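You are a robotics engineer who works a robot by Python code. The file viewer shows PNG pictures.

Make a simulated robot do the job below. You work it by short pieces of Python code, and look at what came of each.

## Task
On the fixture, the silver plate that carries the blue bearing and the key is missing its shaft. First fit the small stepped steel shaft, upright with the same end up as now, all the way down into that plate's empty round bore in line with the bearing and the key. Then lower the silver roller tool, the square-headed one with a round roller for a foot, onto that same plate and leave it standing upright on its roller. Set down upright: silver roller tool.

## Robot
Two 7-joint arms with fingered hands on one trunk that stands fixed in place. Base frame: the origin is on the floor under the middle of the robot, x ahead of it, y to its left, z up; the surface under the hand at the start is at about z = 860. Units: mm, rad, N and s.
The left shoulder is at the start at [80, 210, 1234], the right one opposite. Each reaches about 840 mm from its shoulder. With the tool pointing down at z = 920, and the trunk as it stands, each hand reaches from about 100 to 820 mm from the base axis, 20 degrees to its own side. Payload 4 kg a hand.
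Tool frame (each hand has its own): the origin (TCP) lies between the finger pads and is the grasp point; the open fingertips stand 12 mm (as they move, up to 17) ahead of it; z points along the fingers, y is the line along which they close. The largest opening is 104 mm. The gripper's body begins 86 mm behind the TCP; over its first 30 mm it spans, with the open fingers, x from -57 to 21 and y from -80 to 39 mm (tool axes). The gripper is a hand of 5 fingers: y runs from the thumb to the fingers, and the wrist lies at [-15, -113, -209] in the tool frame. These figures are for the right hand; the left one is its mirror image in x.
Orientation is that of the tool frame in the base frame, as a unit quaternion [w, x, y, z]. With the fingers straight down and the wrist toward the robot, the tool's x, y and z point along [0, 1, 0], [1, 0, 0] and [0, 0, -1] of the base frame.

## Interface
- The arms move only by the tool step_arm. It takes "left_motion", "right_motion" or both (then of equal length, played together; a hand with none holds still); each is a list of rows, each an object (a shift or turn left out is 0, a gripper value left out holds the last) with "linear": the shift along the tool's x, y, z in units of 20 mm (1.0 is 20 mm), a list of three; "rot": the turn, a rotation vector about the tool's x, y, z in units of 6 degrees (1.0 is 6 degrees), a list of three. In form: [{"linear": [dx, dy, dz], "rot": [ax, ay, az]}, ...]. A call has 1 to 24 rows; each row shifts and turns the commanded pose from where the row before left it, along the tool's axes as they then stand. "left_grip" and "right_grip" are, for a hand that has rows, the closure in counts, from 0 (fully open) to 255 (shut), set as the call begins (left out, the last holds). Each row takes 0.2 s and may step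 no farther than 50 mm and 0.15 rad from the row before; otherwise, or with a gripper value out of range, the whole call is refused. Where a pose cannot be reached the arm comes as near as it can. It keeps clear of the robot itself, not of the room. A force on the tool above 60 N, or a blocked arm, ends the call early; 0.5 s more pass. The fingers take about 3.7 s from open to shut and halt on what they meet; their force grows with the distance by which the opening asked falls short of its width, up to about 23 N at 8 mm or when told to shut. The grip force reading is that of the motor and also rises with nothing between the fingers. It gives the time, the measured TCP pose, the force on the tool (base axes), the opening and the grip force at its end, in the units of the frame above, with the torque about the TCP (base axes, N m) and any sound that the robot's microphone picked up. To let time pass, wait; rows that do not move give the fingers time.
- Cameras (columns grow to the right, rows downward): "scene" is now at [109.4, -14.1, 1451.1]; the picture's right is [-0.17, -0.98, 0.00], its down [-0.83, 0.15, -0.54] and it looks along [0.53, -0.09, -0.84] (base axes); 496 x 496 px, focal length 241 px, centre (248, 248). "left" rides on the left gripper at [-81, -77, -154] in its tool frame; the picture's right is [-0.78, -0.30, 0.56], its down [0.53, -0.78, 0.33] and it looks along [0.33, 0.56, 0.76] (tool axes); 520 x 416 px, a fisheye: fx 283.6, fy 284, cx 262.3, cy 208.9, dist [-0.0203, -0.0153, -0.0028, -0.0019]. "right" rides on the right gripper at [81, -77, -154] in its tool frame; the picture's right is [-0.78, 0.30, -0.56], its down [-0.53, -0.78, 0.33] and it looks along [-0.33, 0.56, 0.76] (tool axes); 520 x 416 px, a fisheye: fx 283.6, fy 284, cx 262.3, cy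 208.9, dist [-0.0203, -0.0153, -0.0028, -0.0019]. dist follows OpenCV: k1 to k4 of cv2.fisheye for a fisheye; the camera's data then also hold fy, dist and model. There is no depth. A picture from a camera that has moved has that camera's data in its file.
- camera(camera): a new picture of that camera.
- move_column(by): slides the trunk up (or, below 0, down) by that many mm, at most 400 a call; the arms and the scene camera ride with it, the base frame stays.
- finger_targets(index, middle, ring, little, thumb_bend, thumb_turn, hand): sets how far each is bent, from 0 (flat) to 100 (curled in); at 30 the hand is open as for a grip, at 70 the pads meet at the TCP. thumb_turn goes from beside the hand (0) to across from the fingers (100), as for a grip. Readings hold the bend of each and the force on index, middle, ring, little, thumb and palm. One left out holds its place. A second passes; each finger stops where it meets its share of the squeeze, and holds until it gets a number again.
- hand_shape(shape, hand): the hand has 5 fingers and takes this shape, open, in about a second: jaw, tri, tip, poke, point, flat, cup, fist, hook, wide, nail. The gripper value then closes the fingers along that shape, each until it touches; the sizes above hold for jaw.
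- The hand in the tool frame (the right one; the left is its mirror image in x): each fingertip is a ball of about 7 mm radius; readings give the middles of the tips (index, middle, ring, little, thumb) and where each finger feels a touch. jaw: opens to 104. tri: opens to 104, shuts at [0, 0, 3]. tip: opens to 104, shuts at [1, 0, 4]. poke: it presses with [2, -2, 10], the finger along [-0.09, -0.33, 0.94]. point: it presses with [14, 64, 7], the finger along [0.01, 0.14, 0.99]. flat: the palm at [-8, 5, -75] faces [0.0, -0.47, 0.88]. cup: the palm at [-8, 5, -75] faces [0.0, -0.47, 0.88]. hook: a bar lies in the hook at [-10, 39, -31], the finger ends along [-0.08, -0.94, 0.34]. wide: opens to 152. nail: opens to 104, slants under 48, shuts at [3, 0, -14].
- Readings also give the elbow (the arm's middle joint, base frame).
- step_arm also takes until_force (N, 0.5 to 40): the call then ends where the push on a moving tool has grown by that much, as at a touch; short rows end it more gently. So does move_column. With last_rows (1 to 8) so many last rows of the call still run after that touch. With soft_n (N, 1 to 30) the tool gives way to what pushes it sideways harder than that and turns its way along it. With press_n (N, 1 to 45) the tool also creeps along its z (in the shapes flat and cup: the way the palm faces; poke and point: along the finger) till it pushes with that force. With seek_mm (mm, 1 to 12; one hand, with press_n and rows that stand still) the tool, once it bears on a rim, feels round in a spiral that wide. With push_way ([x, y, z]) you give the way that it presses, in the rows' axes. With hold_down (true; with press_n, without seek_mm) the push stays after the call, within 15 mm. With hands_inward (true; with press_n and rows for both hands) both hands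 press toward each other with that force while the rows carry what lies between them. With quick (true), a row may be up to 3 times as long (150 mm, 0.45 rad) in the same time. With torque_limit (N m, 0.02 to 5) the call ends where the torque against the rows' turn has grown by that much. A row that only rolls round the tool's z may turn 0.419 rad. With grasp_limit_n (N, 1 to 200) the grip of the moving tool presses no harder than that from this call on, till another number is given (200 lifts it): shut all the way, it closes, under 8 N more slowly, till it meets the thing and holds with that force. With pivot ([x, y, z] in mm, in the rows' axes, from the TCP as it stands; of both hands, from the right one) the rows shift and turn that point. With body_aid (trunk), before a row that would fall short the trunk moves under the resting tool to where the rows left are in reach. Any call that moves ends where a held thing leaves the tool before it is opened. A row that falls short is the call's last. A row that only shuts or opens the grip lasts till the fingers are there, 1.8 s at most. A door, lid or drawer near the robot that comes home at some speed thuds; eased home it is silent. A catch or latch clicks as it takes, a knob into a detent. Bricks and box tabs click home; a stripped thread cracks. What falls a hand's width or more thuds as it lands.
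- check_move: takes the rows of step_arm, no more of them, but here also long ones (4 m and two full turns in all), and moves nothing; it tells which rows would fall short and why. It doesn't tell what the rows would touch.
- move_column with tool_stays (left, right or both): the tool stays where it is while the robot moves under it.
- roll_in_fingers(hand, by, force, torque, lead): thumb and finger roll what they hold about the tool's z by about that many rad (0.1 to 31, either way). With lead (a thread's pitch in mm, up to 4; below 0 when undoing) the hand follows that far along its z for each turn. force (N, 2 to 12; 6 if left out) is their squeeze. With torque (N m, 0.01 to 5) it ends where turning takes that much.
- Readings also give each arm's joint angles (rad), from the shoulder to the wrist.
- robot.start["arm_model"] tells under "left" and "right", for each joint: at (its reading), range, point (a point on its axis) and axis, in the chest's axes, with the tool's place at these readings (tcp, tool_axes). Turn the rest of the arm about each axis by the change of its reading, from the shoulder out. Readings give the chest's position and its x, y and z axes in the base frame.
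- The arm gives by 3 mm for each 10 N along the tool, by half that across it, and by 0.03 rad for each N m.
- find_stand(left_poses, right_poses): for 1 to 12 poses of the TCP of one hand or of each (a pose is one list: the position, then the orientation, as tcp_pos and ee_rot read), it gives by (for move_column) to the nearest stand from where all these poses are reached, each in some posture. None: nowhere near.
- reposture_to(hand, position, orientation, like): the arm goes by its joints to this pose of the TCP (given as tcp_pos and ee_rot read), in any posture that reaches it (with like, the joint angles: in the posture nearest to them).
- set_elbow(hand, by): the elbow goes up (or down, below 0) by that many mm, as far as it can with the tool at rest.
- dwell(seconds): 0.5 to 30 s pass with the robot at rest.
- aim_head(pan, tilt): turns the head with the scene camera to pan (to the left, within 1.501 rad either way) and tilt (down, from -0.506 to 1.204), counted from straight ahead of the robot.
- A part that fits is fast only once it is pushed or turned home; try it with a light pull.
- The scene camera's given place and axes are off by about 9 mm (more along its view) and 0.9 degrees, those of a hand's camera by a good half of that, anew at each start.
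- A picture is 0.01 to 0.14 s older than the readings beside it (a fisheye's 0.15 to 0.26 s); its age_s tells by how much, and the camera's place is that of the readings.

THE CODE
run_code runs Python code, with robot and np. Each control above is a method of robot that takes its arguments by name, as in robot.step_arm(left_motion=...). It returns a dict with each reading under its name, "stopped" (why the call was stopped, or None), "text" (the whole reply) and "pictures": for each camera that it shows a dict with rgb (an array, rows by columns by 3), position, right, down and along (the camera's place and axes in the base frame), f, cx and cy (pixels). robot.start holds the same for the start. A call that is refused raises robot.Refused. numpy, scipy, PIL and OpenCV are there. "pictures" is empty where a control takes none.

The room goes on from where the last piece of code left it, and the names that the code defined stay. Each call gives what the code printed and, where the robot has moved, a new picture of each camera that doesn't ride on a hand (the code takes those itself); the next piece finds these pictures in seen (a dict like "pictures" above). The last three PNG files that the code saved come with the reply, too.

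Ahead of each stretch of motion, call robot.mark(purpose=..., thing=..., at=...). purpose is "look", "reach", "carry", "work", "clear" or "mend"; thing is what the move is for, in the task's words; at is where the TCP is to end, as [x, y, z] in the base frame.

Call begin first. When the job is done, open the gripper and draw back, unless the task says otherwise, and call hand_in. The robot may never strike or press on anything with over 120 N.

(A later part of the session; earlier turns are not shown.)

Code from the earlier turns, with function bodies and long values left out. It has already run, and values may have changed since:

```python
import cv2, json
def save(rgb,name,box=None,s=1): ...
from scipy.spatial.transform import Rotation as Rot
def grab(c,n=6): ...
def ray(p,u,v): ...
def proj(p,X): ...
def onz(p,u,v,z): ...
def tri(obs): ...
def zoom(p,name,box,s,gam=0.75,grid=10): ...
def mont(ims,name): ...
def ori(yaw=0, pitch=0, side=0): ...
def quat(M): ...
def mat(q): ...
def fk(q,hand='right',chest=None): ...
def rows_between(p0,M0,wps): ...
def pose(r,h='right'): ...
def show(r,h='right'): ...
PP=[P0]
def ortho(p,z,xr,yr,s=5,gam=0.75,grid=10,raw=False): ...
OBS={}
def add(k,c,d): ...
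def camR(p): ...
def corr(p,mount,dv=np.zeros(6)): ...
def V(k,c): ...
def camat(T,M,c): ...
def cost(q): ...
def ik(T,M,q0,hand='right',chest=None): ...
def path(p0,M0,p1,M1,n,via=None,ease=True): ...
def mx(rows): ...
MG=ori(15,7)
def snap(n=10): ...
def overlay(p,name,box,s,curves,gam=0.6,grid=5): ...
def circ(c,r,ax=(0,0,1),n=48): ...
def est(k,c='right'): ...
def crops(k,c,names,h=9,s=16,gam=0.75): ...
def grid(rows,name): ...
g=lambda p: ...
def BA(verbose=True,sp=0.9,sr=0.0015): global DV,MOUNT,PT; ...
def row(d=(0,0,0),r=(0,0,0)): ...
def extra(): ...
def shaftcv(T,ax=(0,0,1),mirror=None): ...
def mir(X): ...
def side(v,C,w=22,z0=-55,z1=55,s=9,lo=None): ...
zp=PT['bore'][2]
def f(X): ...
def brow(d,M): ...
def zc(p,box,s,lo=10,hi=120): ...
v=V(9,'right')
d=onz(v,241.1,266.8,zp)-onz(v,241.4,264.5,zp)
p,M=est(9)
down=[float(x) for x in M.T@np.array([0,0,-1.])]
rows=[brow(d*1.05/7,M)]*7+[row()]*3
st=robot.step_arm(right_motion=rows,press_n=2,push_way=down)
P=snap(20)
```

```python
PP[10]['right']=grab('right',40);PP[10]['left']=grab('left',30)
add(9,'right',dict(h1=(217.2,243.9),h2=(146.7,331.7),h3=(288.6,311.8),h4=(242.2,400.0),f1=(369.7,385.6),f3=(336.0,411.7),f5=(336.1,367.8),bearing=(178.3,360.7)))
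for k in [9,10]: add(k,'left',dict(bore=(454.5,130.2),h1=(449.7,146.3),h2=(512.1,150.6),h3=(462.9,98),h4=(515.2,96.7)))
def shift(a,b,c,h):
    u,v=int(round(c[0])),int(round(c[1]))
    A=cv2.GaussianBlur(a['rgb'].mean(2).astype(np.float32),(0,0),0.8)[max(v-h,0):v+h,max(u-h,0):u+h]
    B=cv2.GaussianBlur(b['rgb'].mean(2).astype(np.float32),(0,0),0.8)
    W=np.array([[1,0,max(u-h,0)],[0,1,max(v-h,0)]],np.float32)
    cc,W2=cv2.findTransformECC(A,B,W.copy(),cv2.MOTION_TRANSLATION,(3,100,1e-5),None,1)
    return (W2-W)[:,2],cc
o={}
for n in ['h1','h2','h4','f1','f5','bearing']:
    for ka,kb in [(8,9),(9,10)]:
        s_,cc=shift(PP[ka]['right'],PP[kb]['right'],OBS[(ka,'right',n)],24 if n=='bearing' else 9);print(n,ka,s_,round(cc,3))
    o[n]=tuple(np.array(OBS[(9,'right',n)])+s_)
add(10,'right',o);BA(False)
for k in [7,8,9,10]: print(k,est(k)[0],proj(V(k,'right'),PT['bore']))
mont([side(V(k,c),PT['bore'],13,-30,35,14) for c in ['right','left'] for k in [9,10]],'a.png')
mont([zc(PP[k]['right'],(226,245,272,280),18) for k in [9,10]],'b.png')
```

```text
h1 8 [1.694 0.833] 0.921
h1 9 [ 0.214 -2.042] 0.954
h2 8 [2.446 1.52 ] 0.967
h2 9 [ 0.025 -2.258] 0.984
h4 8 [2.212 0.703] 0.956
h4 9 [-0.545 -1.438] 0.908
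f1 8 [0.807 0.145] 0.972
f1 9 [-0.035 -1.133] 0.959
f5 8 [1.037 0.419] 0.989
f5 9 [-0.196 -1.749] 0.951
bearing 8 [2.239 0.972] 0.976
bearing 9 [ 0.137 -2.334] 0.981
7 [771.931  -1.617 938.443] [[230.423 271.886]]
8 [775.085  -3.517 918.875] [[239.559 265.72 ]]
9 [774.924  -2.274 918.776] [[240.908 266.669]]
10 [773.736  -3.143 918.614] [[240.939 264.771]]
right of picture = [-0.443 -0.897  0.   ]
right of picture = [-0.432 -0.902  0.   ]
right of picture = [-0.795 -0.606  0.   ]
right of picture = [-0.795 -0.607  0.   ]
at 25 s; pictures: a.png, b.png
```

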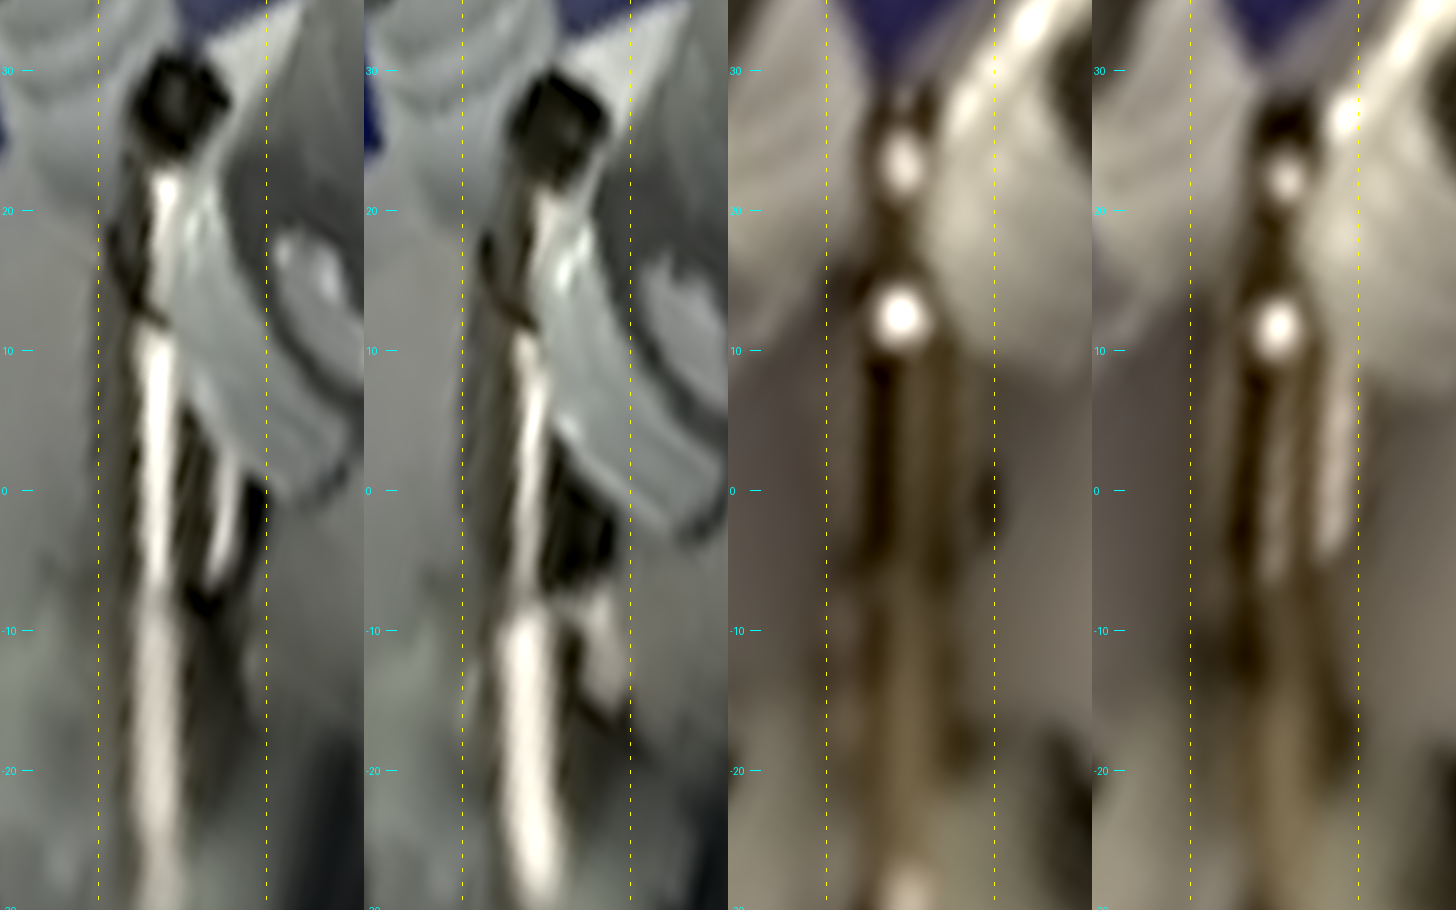

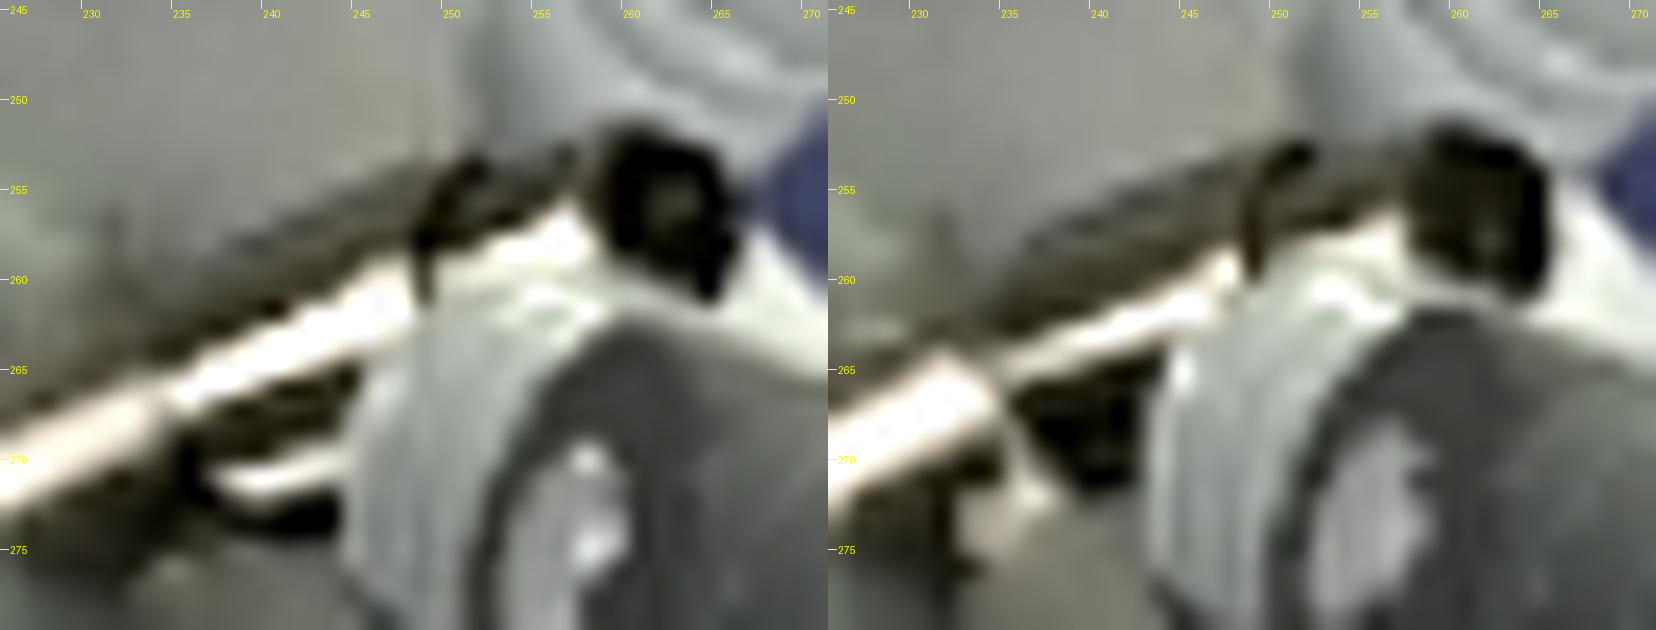

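```python
robot.mark(purpose='work',thing='small stepped steel shaft',at=[773.8,-3.0,906.])
st=robot.step_arm(right_motion=[row()]*3,press_n=6,push_way=down,seek_mm=2)
show(st);extra();P=snap(20)
mont([zoom(PP[10]['right'],None,(208,230,278,290),11,gam=0.7,grid=5),zoom(P['right'],None,(208,230,278,290),11,gam=0.7,grid=5)],'a.png')
mont([zoom(PP[10]['left'],None,(430,100,480,155),14,gam=0.7,grid=5),zoom(P['left'],None,(430,100,480,155),14,gam=0.7,grid=5)],'b.png')
```

```text
t 41.9 stopped None
  tcp_pos [772.9, -5.5, 918.5]
  ee_rot [0.041, 0.606, 0.793, 0.035]
  ft_force [1.5, -0.2, 5.6]
  wrist_torque [0.01, 0.0, -0.03]
  grip_width 6.0
  grasp_force 11.2
  bend [69.0, 100.0, 100.0, 100.0, 68.0, 100.0]
  finger forces [12.1, 0.1, 0.1, 0.0, 10.2, 0.0]
  fingertips [[1.7, 8.3, 4.2], [-9.1, -1.6, -58.1], [-24.4, -3.3, -64.3], [-36.1, -5.0, -70.9], [1.2, -10.4, 3.8]]
  joint angles [-0.138, 1.471, -0.935, 0.344, 0.789, -0.935, 0.183]
  elbow [377.4, -184.0, 1076.5]
  chest [3.4, 2.0, 1115.1]
['right_mean force: [0.3, -0.26, 3.69]', 'right_touch: [[1.0, 4.5, 4.8], -, -, -, [1.8, -5.3, 4.4]]', "right joints allow a turn about the tool's z of: [0.524, -0.349]", 'the right tool went since the first touch: [0.3, -1.1, -0.5]']
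view 11
at 42 s; pictures: scene, a.png, b.png
```

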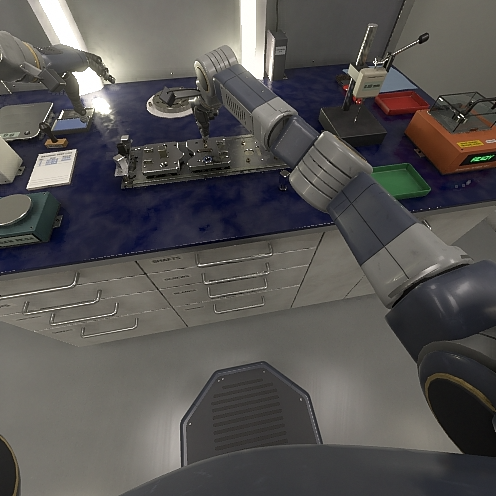

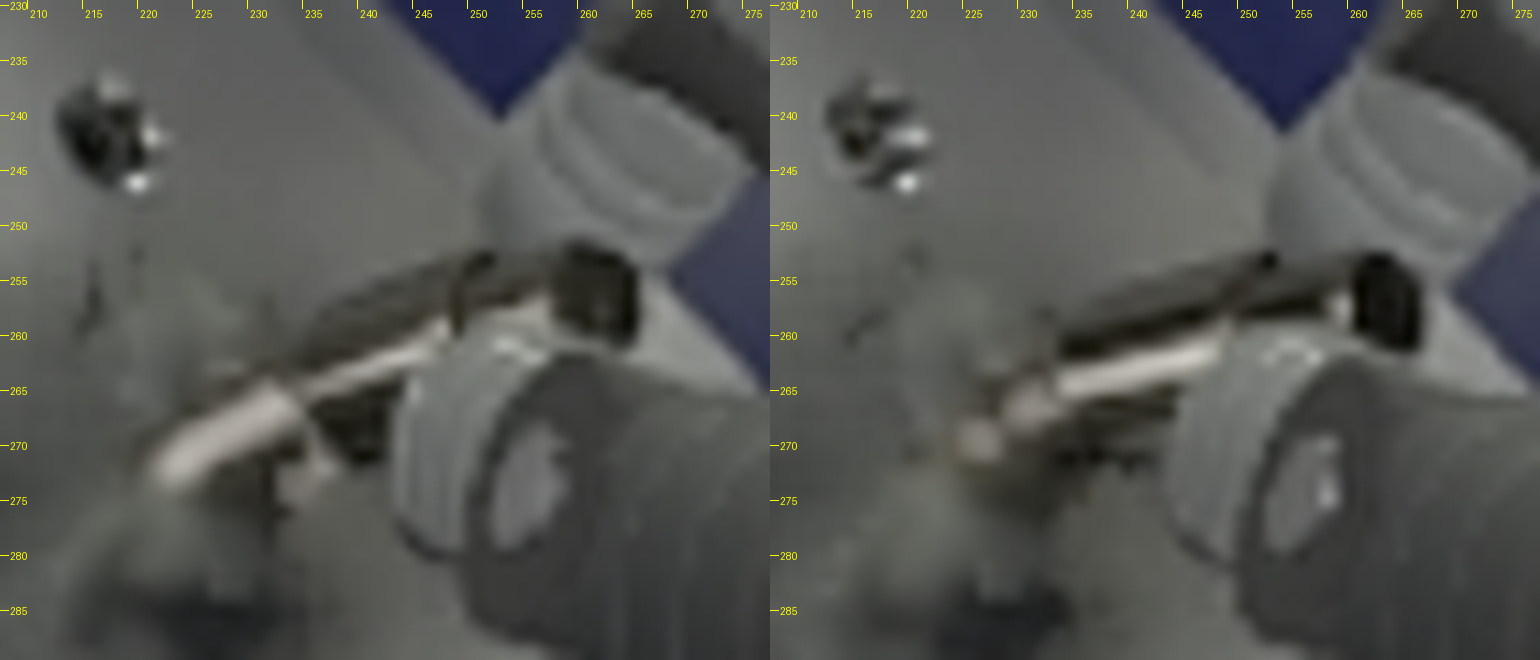

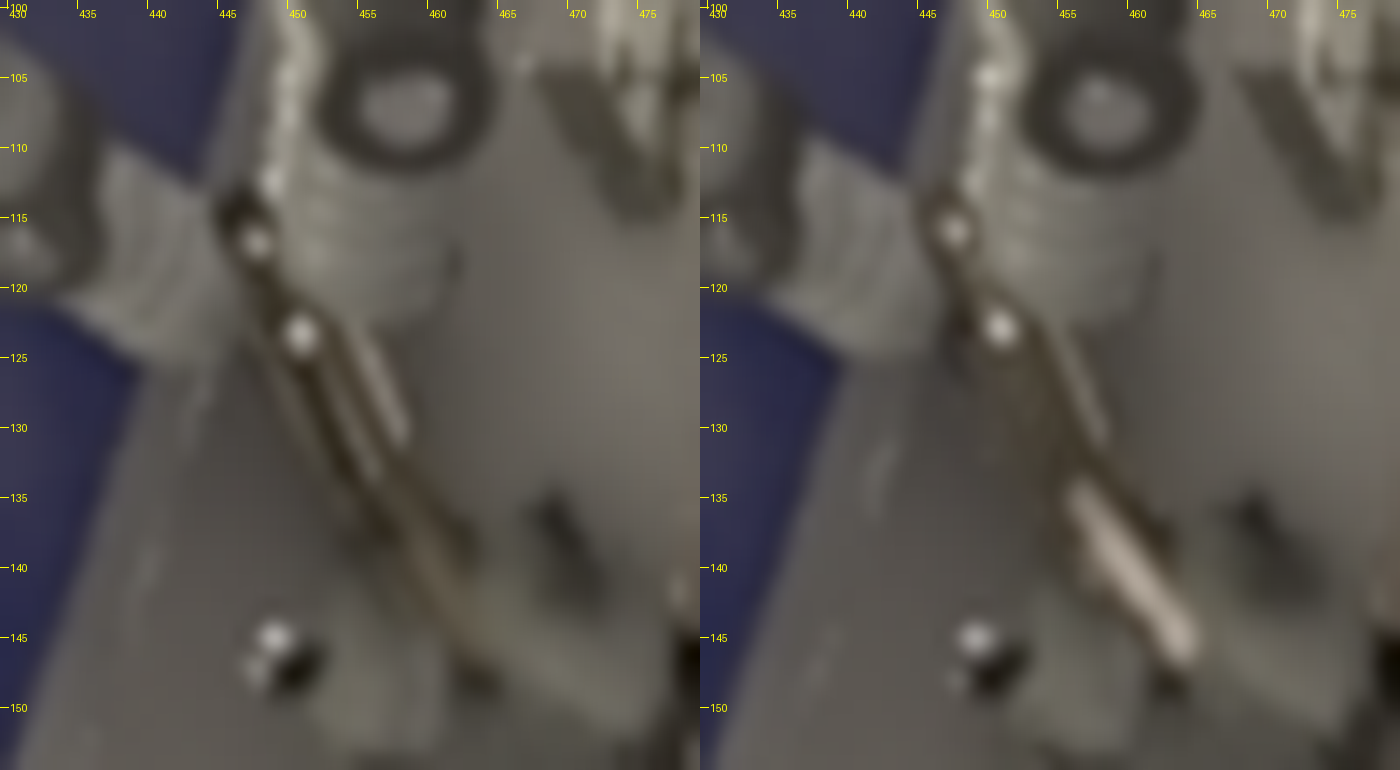

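```python
LOBS=dict(bore=(454.5,130.2),h1=(449.7,146.3),h2=(512.1,150.6),h3=(462.9,98),h4=(515.2,96.7))
def reg(k,ref):
    o={}
    for n in ['h1','h2','h4','f1','f5','bearing']:
        if (ref,'right',n) not in OBS: continue
        try:
            s_,cc=shift(PP[ref]['right'],PP[k]['right'],OBS[(ref,'right',n)],24 if n=='bearing' else 9);print(n,s_,round(cc,3))
            if cc>0.8: o[n]=tuple(np.array(OBS[(ref,'right',n)])+s_)
        except Exception as e: print(n,'fail')
    add(k,'right',o);add(k,'left',LOBS)
PP[11]['right']=grab('right',40);PP[11]['left']=grab('left',30)
reg(11,10);BA(False)
for k in [7,8,9,10,11]: print(k,est(k)[0],proj(V(k,'right'),PT['bore']),shift(PP[7]['left'],PP[k]['left'],(450,240),40))
mont([side(V(k,c),PT['bore'],13,-30,35,14) for c in ['right','left'] for k in [10,11]],'a.png')
mont([zc(PP[k]['right'],(226,245,272,280),18) for k in [10,11]],'b.png')
mont([side(V(k,'scene'),PT['bore'],25,-30,50,9) for k in [7,8,10,11]],'c.png')
```

```text
h1 [-0.225 -0.358] 0.935
h2 [-0.571 -0.257] 0.979
h4 [-0.222 -0.035] 0.911
f1 [-1.     0.301] 0.987
f5 [0.148 0.101] 0.884
bearing [-0.393  0.269] 0.987
7 [771.784  -1.744 938.428] [[230.416 271.886]] (array([0., 0.], dtype=float32), 1.000000096726634)
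8 [774.93   -3.647 918.869] [[239.551 265.716]] (array([-0.03 ,  0.159], dtype=float32), 0.9962917085372709)
9 [774.767  -2.406 918.774] [[240.896 266.663]] (array([-0.016, -0.019], dtype=float32), 0.9986550354843196)
10 [773.583  -3.27  918.614] [[240.928 264.774]] (array([-0.107,  0.199], dtype=float32), 0.9963956916993784)
11 [773.883  -3.642 917.694] [[240.847 264.347]] (array([-0.368,  0.322], dtype=float32), 0.9921514660438651)
right of picture = [-0.432 -0.902  0.   ]
right of picture = [-0.435 -0.901  0.   ]
right of picture = [-0.795 -0.607  0.   ]
right of picture = [-0.795 -0.606  0.   ]
right of picture = [ 0.016 -1.     0.   ]
right of picture = [ 0.016 -1.     0.   ]
right of picture = [ 0.016 -1.     0.   ]
right of picture = [ 0.016 -1.     0.   ]
at 42 s; pictures: a.png, b.png, c.png
```

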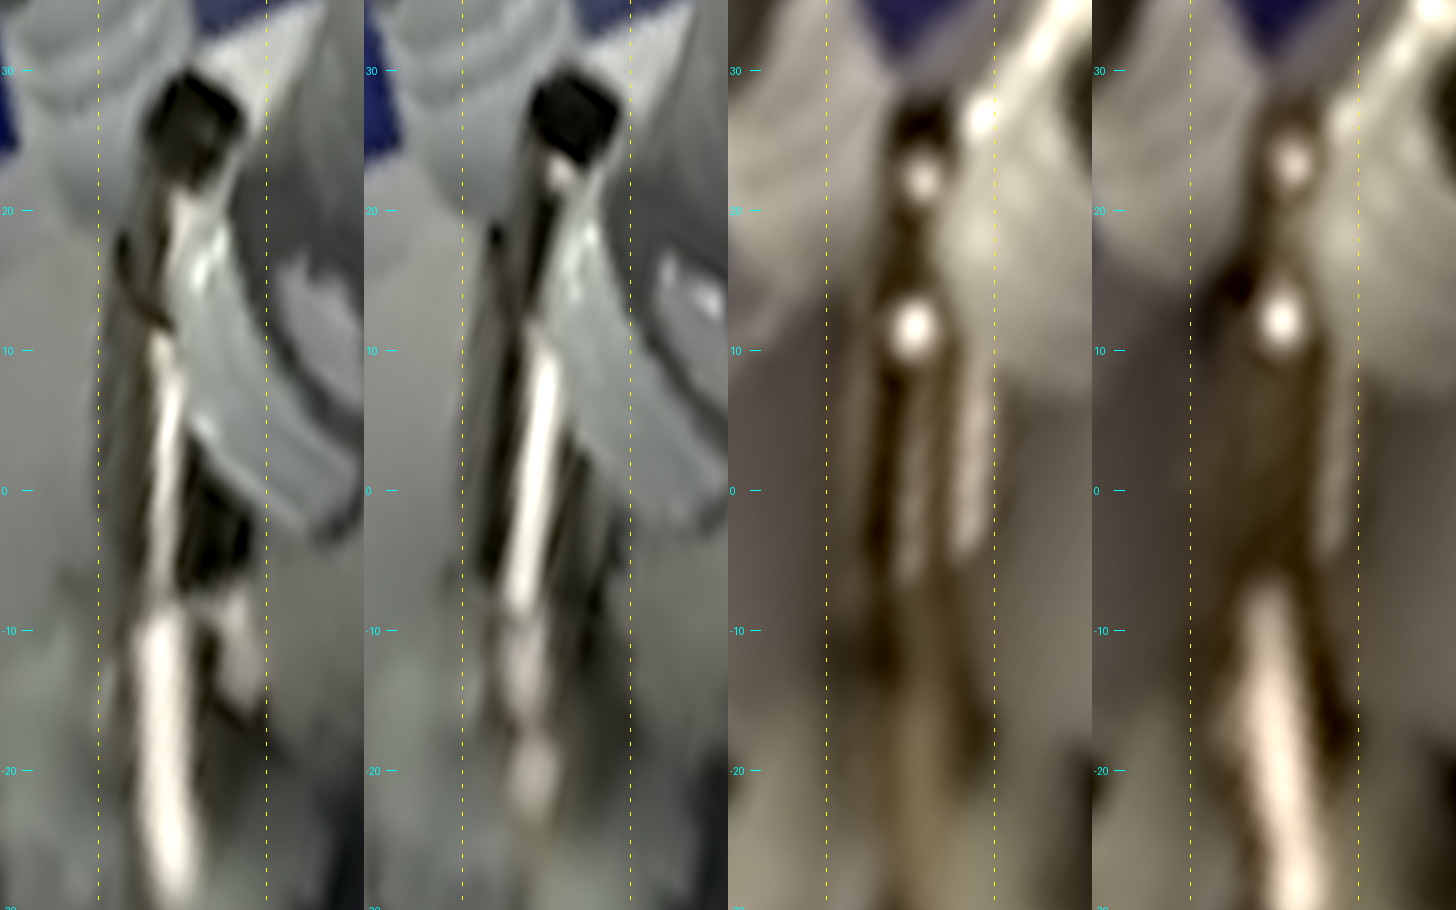

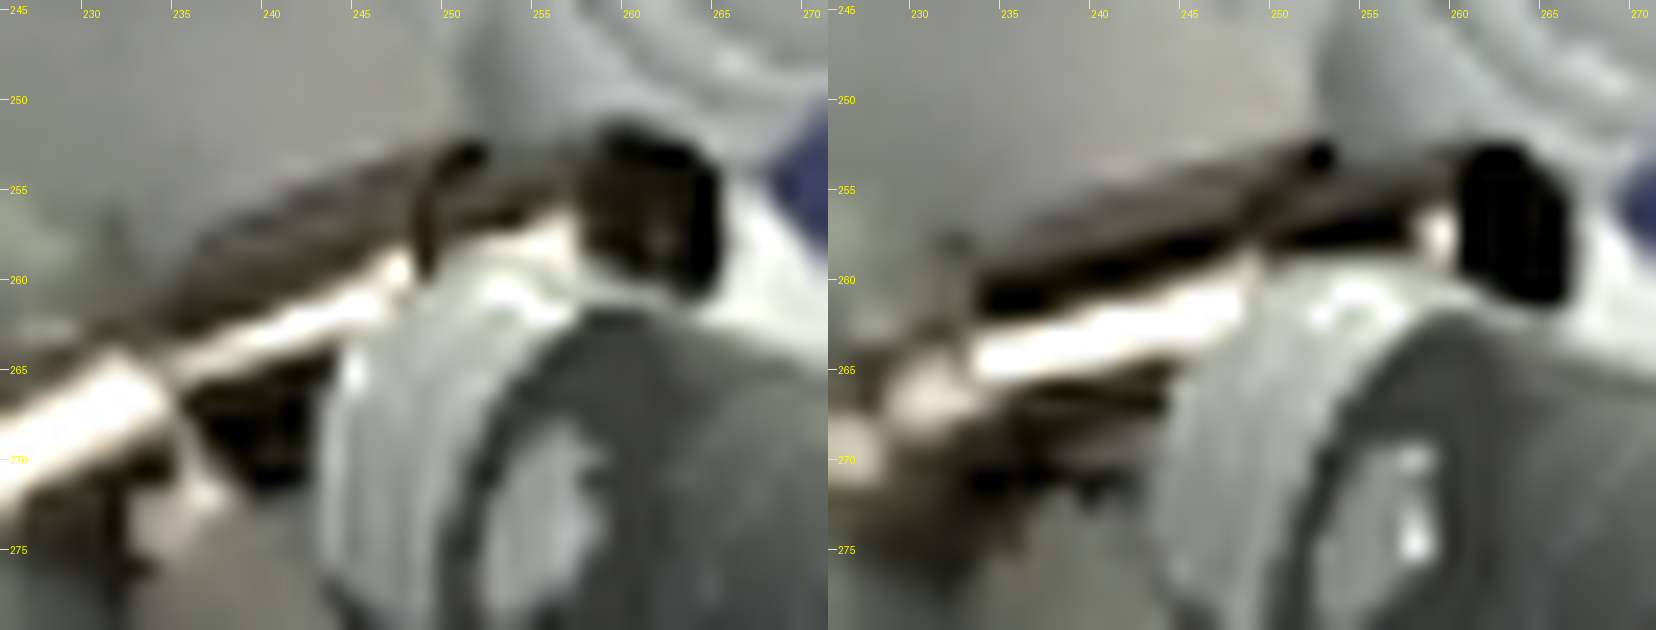

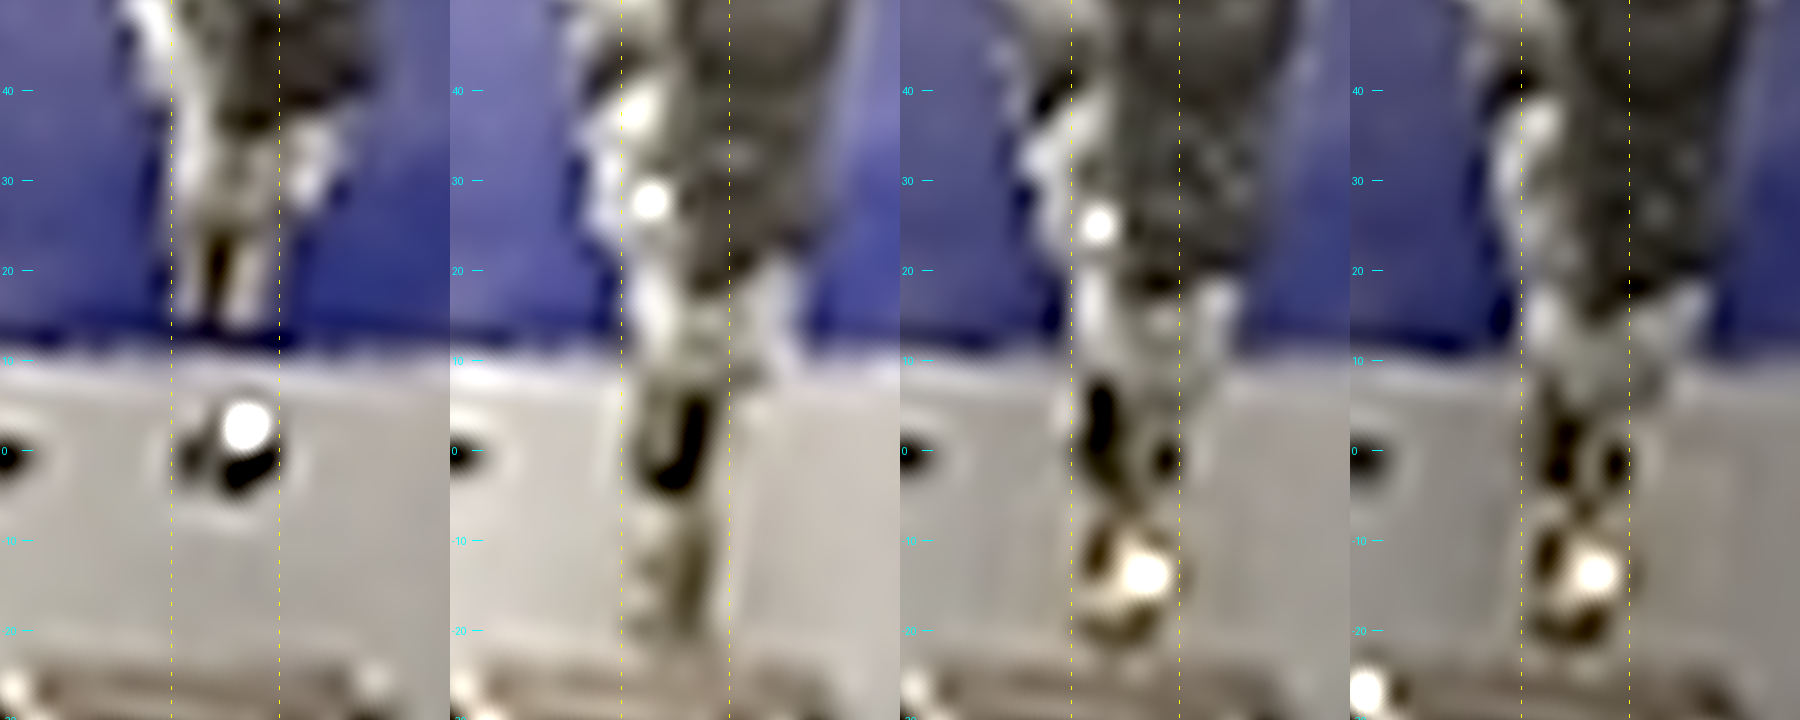

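```python
p,M=est(11)
robot.mark(purpose='mend',thing='small stepped steel shaft',at=[773.8,-3.6,920.7])
st=robot.step_arm(right_motion=[brow([0,0,1.0],M)]*3)
show(st);extra();P=snap(30)
reg(12,11);BA(False)
for k in [8,9,10,11,12]: print(k,est(k)[0],proj(V(k,'right'),PT['bore']),np.degrees(Rot.from_matrix(est(k)[1]@MG.T).as_rotvec()))
mont([side(V(k,c),PT['bore'],13,-30,35,14) for c in ['right','left'] for k in [8,12]],'a.png')
mont([zc(PP[k]['right'],(226,245,272,280),18) for k in [8,12]],'b.png')
```

```text
t 42.8 stopped None
  tcp_pos [771.0, -3.2, 918.3]
  ee_rot [0.039, 0.607, 0.793, 0.033]
  ft_force [1.1, -0.3, 0.9]
  wrist_torque [0.01, -0.07, -0.02]
  grip_width 6.0
  grasp_force 11.1
  bend [69.0, 100.0, 100.0, 100.0, 67.0, 100.0]
  finger forces [10.9, 0.1, 0.0, 0.0, 9.4, 0.1]
  fingertips [[1.7, 8.3, 4.2], [-9.1, -1.6, -58.1], [-24.4, -3.3, -64.3], [-36.1, -5.0, -70.9], [0.2, -10.5, 1.8]]
  joint angles [-0.14, 1.473, -0.934, 0.344, 0.789, -0.942, 0.183]
  elbow [377.4, -184.0, 1076.5]
  chest [3.7, 2.2, 1115.1]
['right_touch: [[1.1, 4.1, 3.9], -, -, -, [0.7, -5.2, 3.1]]', "right joints allow a turn about the tool's z of: [0.524, -0.349]"]
view 12
h1 [ 0.549 -0.292] 0.856
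h2 [ 1.141 -0.662] 0.981
h4 [ 0.555 -0.311] 0.912
f1 [-0.153 -0.594] 0.985
f5 [-0.722 -0.294] 0.925
bearing [ 0.834 -0.895] 0.99
8 [774.73   -3.599 918.824] [[239.541 265.706]] [-1.153  0.946  0.089]
9 [774.566  -2.361 918.728] [[240.885 266.65 ]] [-1.111  0.959 -0.035]
10 [773.391  -3.22  918.566] [[240.917 264.771]] [-1.118  0.869  0.027]
11 [773.684  -3.591 917.657] [[240.833 264.343]] [-1.5    0.653  0.044]
12 [772.83   -3.08  918.444] [[241.322 264.206]] [-1.494  0.832  0.056]
right of picture = [-0.434 -0.901  0.   ]
right of picture = [-0.436 -0.9    0.   ]
right of picture = [-0.795 -0.607  0.   ]
right of picture = [-0.795 -0.606  0.   ]
at 43 s; pictures: scene, a.png, b.png
```

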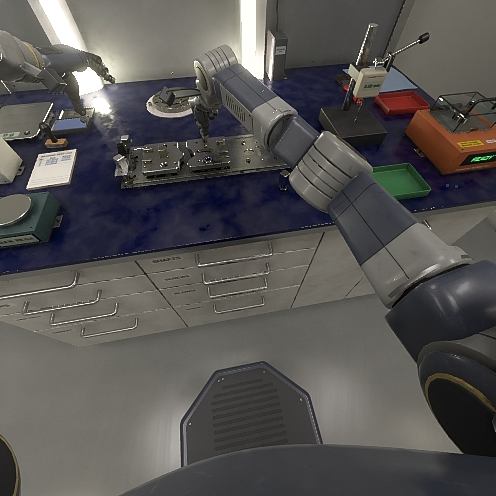

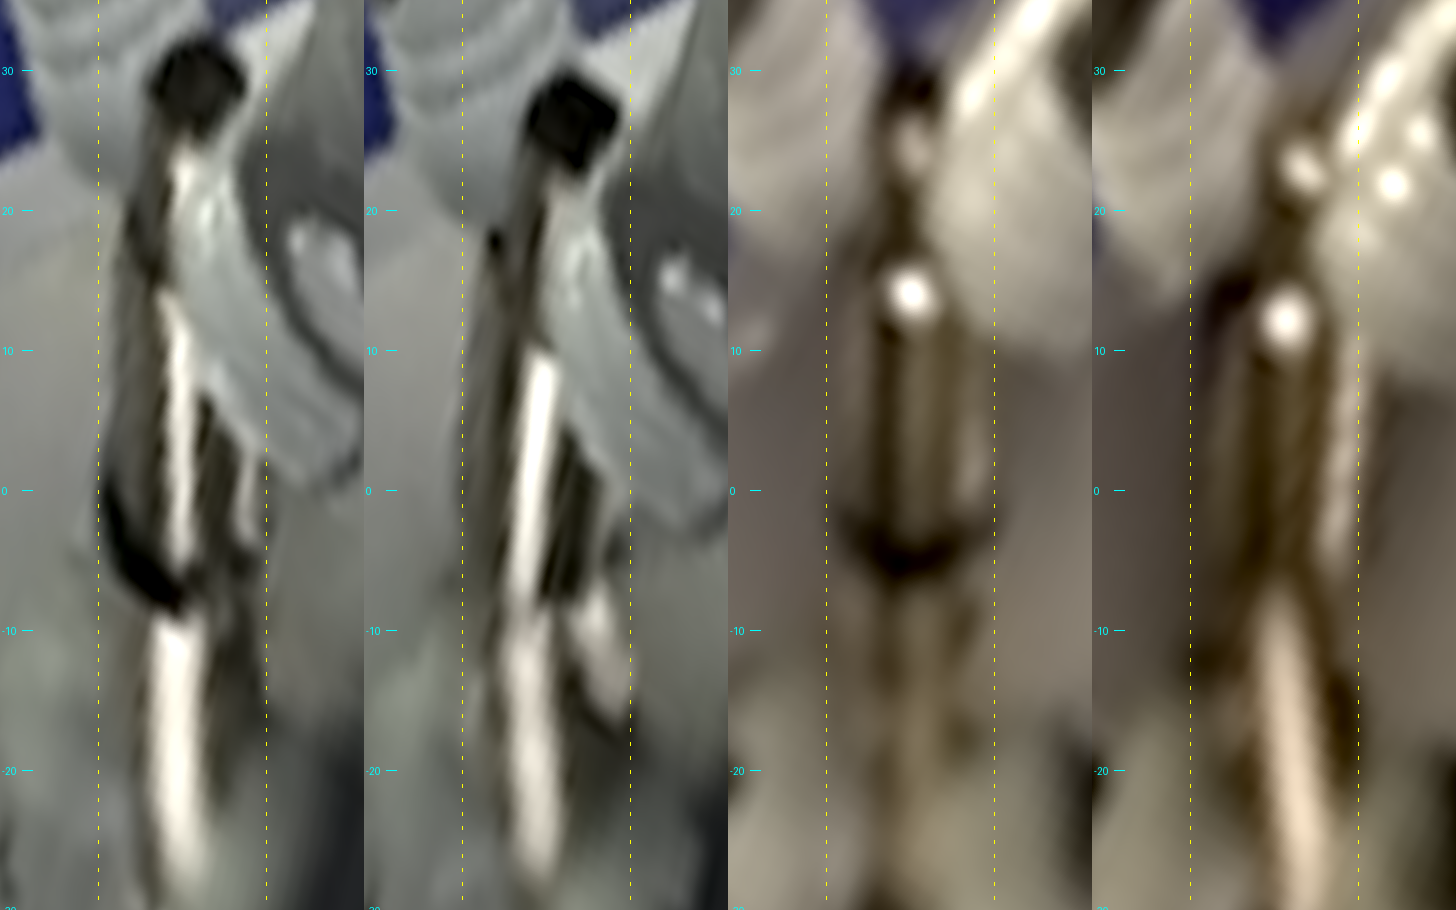

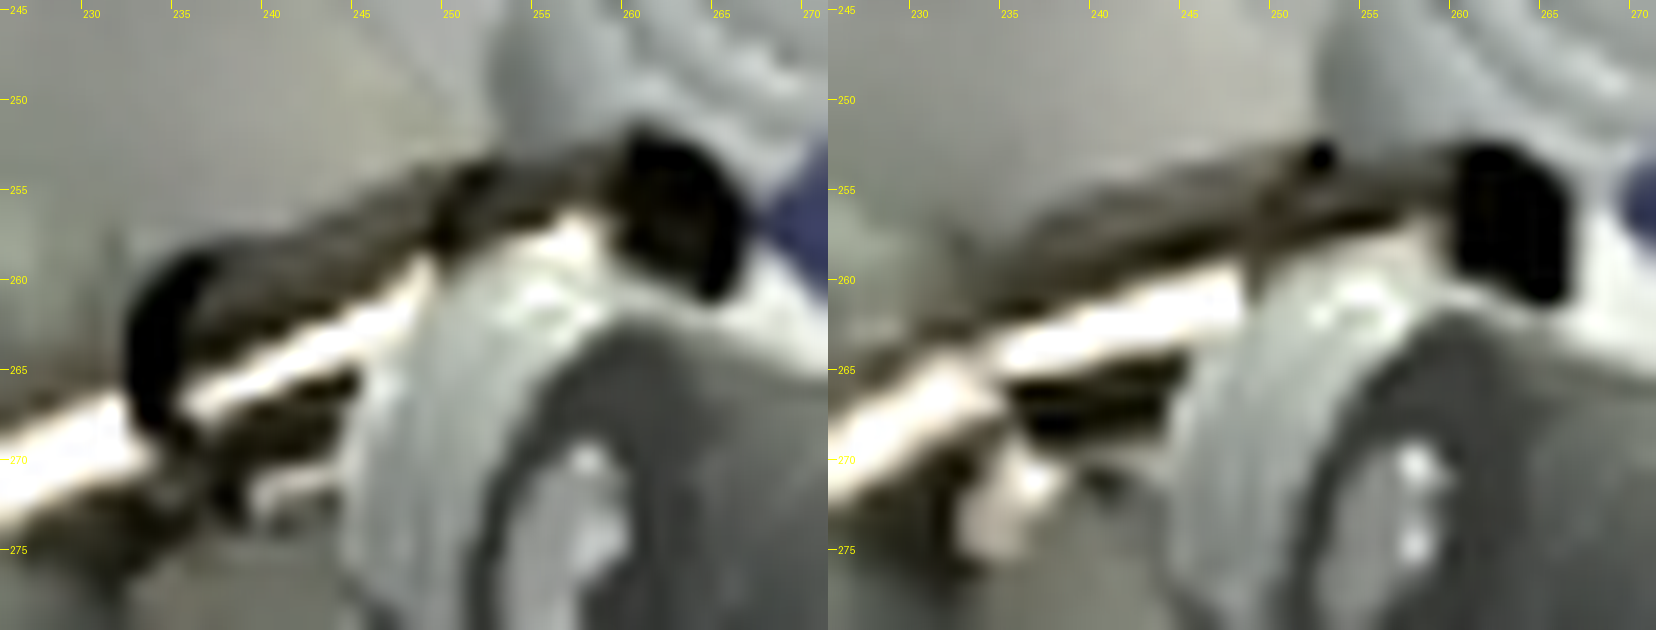

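```python
p,M=est(12)
def about(p,M,rv,C):
    Q=Rot.from_rotvec(np.radians(rv)).as_matrix();return C+Q@(p-C),Q@M
p2,M2=about(p,M,[-4,0,0],PT['bore']+[0,0,13])
p2,M2=about(p2,M2,[0,-1.0,3],PT['bore'])
print(p2-p)
rows=path(p,M,p2,M2,10,ease=False)+[row()]*4
print(robot.check_move(right_motion=rows)['text'][:100])
down=[float(x) for x in M2.T@np.array([0,0,-1.])]
robot.mark(purpose='work',thing='small stepped steel shaft',at=[773.8,-3.0,906.])
st=robot.step_arm(right_motion=rows,press_n=1.2,push_way=down)
def after(ref):
    show(st);extra();P=snap(30);k=len(PP)-1
    reg(k,ref)
    s_,cc=shift(PP[7]['left'],P['left'],(450,240),40);print('left shift',s_)
    add(k,'left',{n:tuple(np.array(uv)+s_) for n,uv in LOBS.items()})
    BA(False)
    for j in [ref,k]: print(j,est(j)[0],proj(V(j,'right'),PT['bore']),np.degrees(Rot.from_matrix(est(j)[1]@MG.T).as_rotvec()))
    print('bore',PT['bore'])
    mont([side(V(j,c),PT['bore'],13,-30,35,14) for c in ['right','left'] for j in [ref,k]],'a.png')
    mont([zc(PP[j]['right'],(226,242,274,280),17) for j in [ref,k]],'b.png')
after(12)
```

```text
[-0.426  0.846  0.046]
every row is in reach
right fingertips at the last pose, as now bent (base frame): [[780.0, 1.0, 915
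t 45.7 stopped None
  tcp_pos [771.5, -3.0, 914.4]
  ee_rot [0.068, 0.584, 0.809, 0.015]
  ft_force [-0.6, -0.5, -0.3]
  wrist_torque [0.01, -0.02, -0.03]
  grip_width 6.0
  grasp_force 11.4
  bend [69.0, 100.0, 100.0, 100.0, 67.0, 100.0]
  finger forces [10.8, 0.0, 0.0, 0.1, 9.3, 0.1]
  fingertips [[1.7, 8.3, 4.2], [-9.1, -1.6, -58.1], [-24.4, -3.3, -64.3], [-36.1, -5.0, -70.9], [0.2, -10.5, 1.8]]
  joint angles [-0.147, 1.466, -0.955, 0.356, 0.766, -0.937, 0.14]
  elbow [378.5, -183.9, 1073.5]
  chest [3.9, 2.3, 1115.1]
['right_mean force: [0.86, 0.39, 0.04]', 'right_touch: [[0.8, 3.6, 3.5], -, -, -, [0.9, -5.7, 3.4]]', "right joints allow a turn about the tool's z of: [0.524, -0.349]"]
view 13
h1 [ 2.262 -3.701] 0.682
h2 [-9.376  6.659] 0.716
h4 fail
f1 [-1.865  1.   ] 0.508
f5 fail
bearing [-3.173 -4.7  ] 0.7
left shift [ 0.087 -0.09 ]
12 [772.833  -3.075 918.453] [[241.306 264.202]] [-1.494  0.831  0.057]
13 [771.845  -2.922 914.099] [[243.908 261.382]] [-5.358 -0.547  2.83 ]
bore [773.927  -1.637 892.38 ]
right of picture = [-0.436 -0.9    0.   ]
right of picture = [-0.44  -0.898  0.   ]
right of picture = [-0.795 -0.606  0.   ]
right of picture = [-0.795 -0.607  0.   ]
at 46 s; pictures: scene, a.png, b.png
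```

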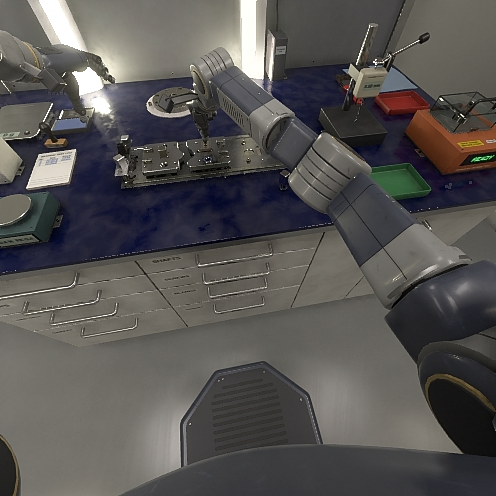

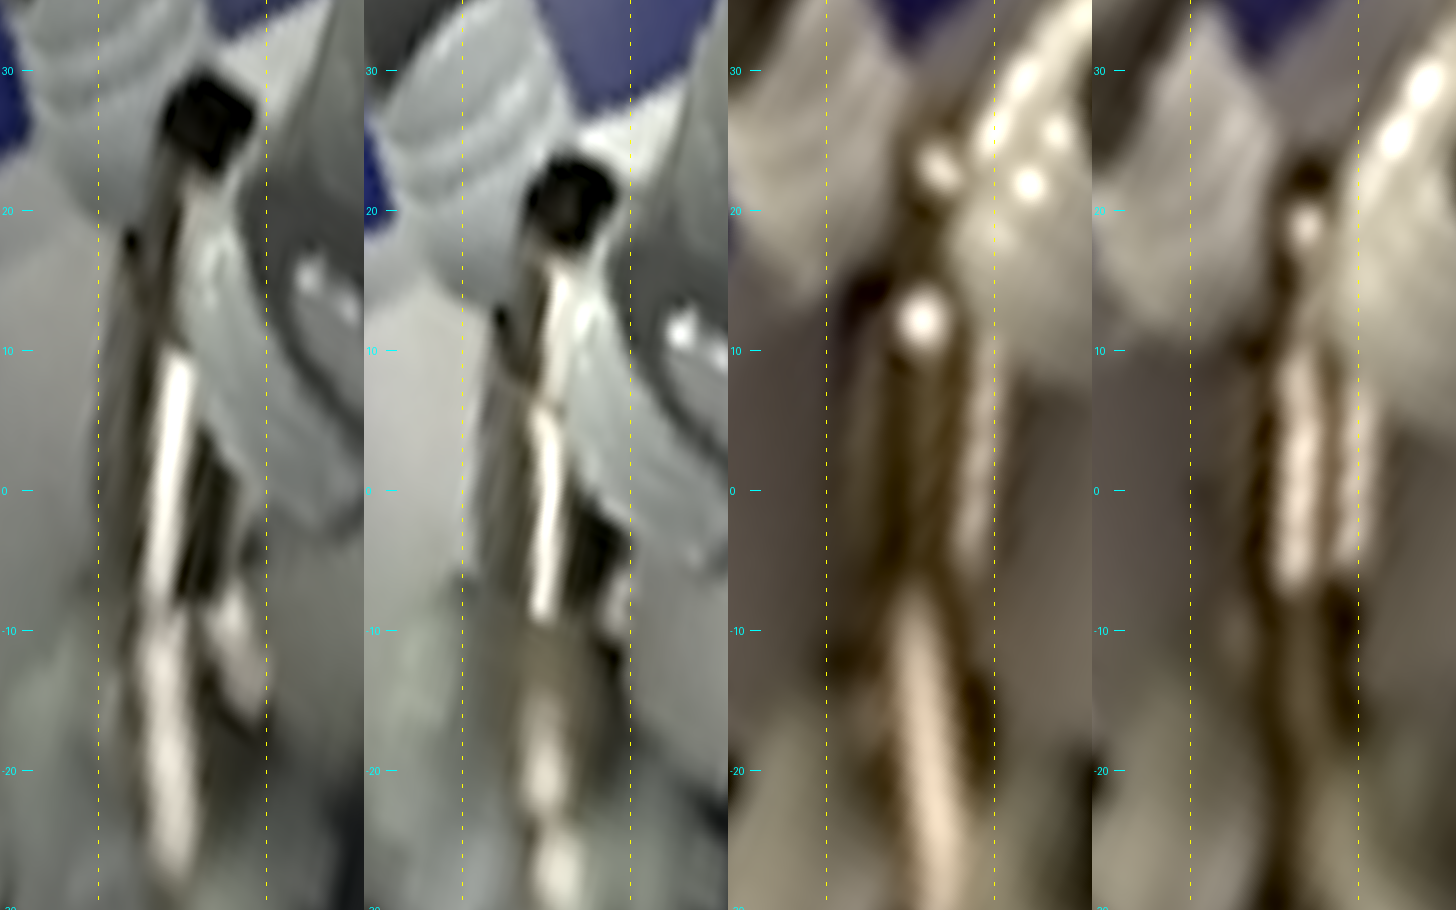

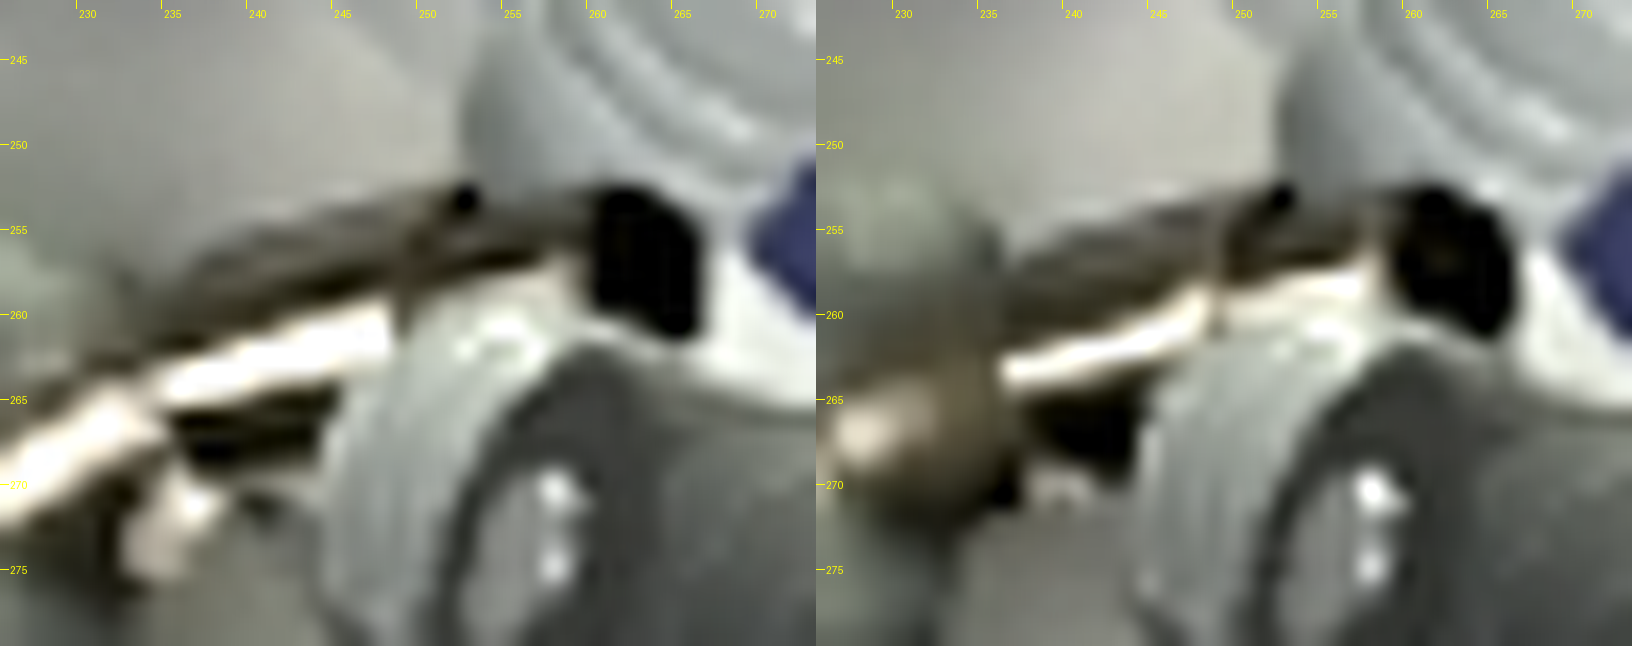

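```python
p,M=est(13)
p2,M2=about(p,M,[0,1.0,0],PT['bore']);p2=p2+[0.8,0.3,0]
down=[float(x) for x in M2.T@np.array([0,0,-1.])]
rows=path(p,M,p2,M2,3,ease=False)+[row()]*10
robot.mark(purpose='work',thing='small stepped steel shaft',at=[773.3,-2.6,904.])
st=robot.step_arm(right_motion=rows,press_n=3.5,push_way=down)
def reg(k,ref):
    o={};a,b=V(ref,'right'),V(k,'right')
    for n in ['h1','h2','h4','f1','f5','bearing']:
        X=PT[n];h=18 if n=='bearing' else 8
        u=proj(b,X)[0]
        if not(10<u[0]<510 and 10<u[1]<405): continue
        try:
            A=cv2.GaussianBlur(ortho(a,X[2],(X[0]-h,X[0]+h),(X[1]-h,X[1]+h),3,raw=True).mean(2),(0,0),2)
            Bm=cv2.GaussianBlur(ortho(b,X[2],(X[0]-h-5,X[0]+h+5),(X[1]-h-5,X[1]+h+5),3,raw=True).mean(2),(0,0),2)
            r=cv2.matchTemplate(Bm,A,cv2.TM_CCOEFF_NORMED);r=cv2.resize(r,None,fx=5,fy=5,interpolation=cv2.INTER_CUBIC)
            i,j=np.unravel_index(r.argmax(),r.shape);d=np.array([5-(i-2)/15,5-(j-2)/15,0]);print(n,d,r.max().round(2))
            if r.max()>0.75: o[n]=tuple(proj(b,X+d)[0])
        except Exception as e: print(n,'fail',e)
    add(k,'right',o)
after(12)
```

```text
t 48.5 stopped None
  tcp_pos [773.5, -3.6, 909.8]
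  ee_rot [0.06, 0.586, 0.808, 0.01]
  ft_force [0.4, 0.1, 2.4]
  wrist_torque [-0.02, 0.01, 0.05]
  grip_width 6.1
  grasp_force 11.1
  bend [69.0, 100.0, 100.0, 100.0, 68.0, 100.0]
  finger forces [11.2, 0.0, 0.0, 0.1, 10.9, 0.1]
  fingertips [[1.7, 8.3, 4.2], [-9.1, -1.6, -58.1], [-24.4, -3.3, -64.3], [-36.1, -5.0, -70.9], [0.5, -9.4, 1.8]]
  joint angles [-0.175, 1.482, -0.939, 0.281, 0.785, -0.923, 0.101]
  elbow [376.5, -175.9, 1077.5]
  chest [3.3, 2.2, 1115.1]
['right_mean force: [0.18, -0.14, 3.24]', 'right_touch: [[0.8, 3.6, 4.3], -, -, -, [0.9, -5.6, 4.4]]', "right joints allow a turn about the tool's z of: [0.524, -0.175]"]
view 14
h1 [-1.133  0.133  0.   ] 0.85
h2 [-1.467 -0.133  0.   ] 0.97
h4 [-1.333  0.067  0.   ] 0.92
f1 [-1.267  0.2    0.   ] 0.96
f5 [-1.267  0.133  0.   ] 0.93
bearing [-1.2    0.467  0.   ] 0.91
left shift [-0.142  0.069]
12 [772.75   -3.131 918.437] [[241.297 264.205]] [-1.494  0.832  0.056]
14 [773.494  -2.567 910.149] [[246.546 261.591]] [-5.198  0.489  2.908]
bore [773.874  -1.714 892.341]
right of picture = [-0.436 -0.9    0.   ]
right of picture = [-0.451 -0.892  0.   ]
right of picture = [-0.795 -0.606  0.   ]
right of picture = [-0.794 -0.608  0.   ]
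at 49 s; pictures: scene, a.png, b.png
```

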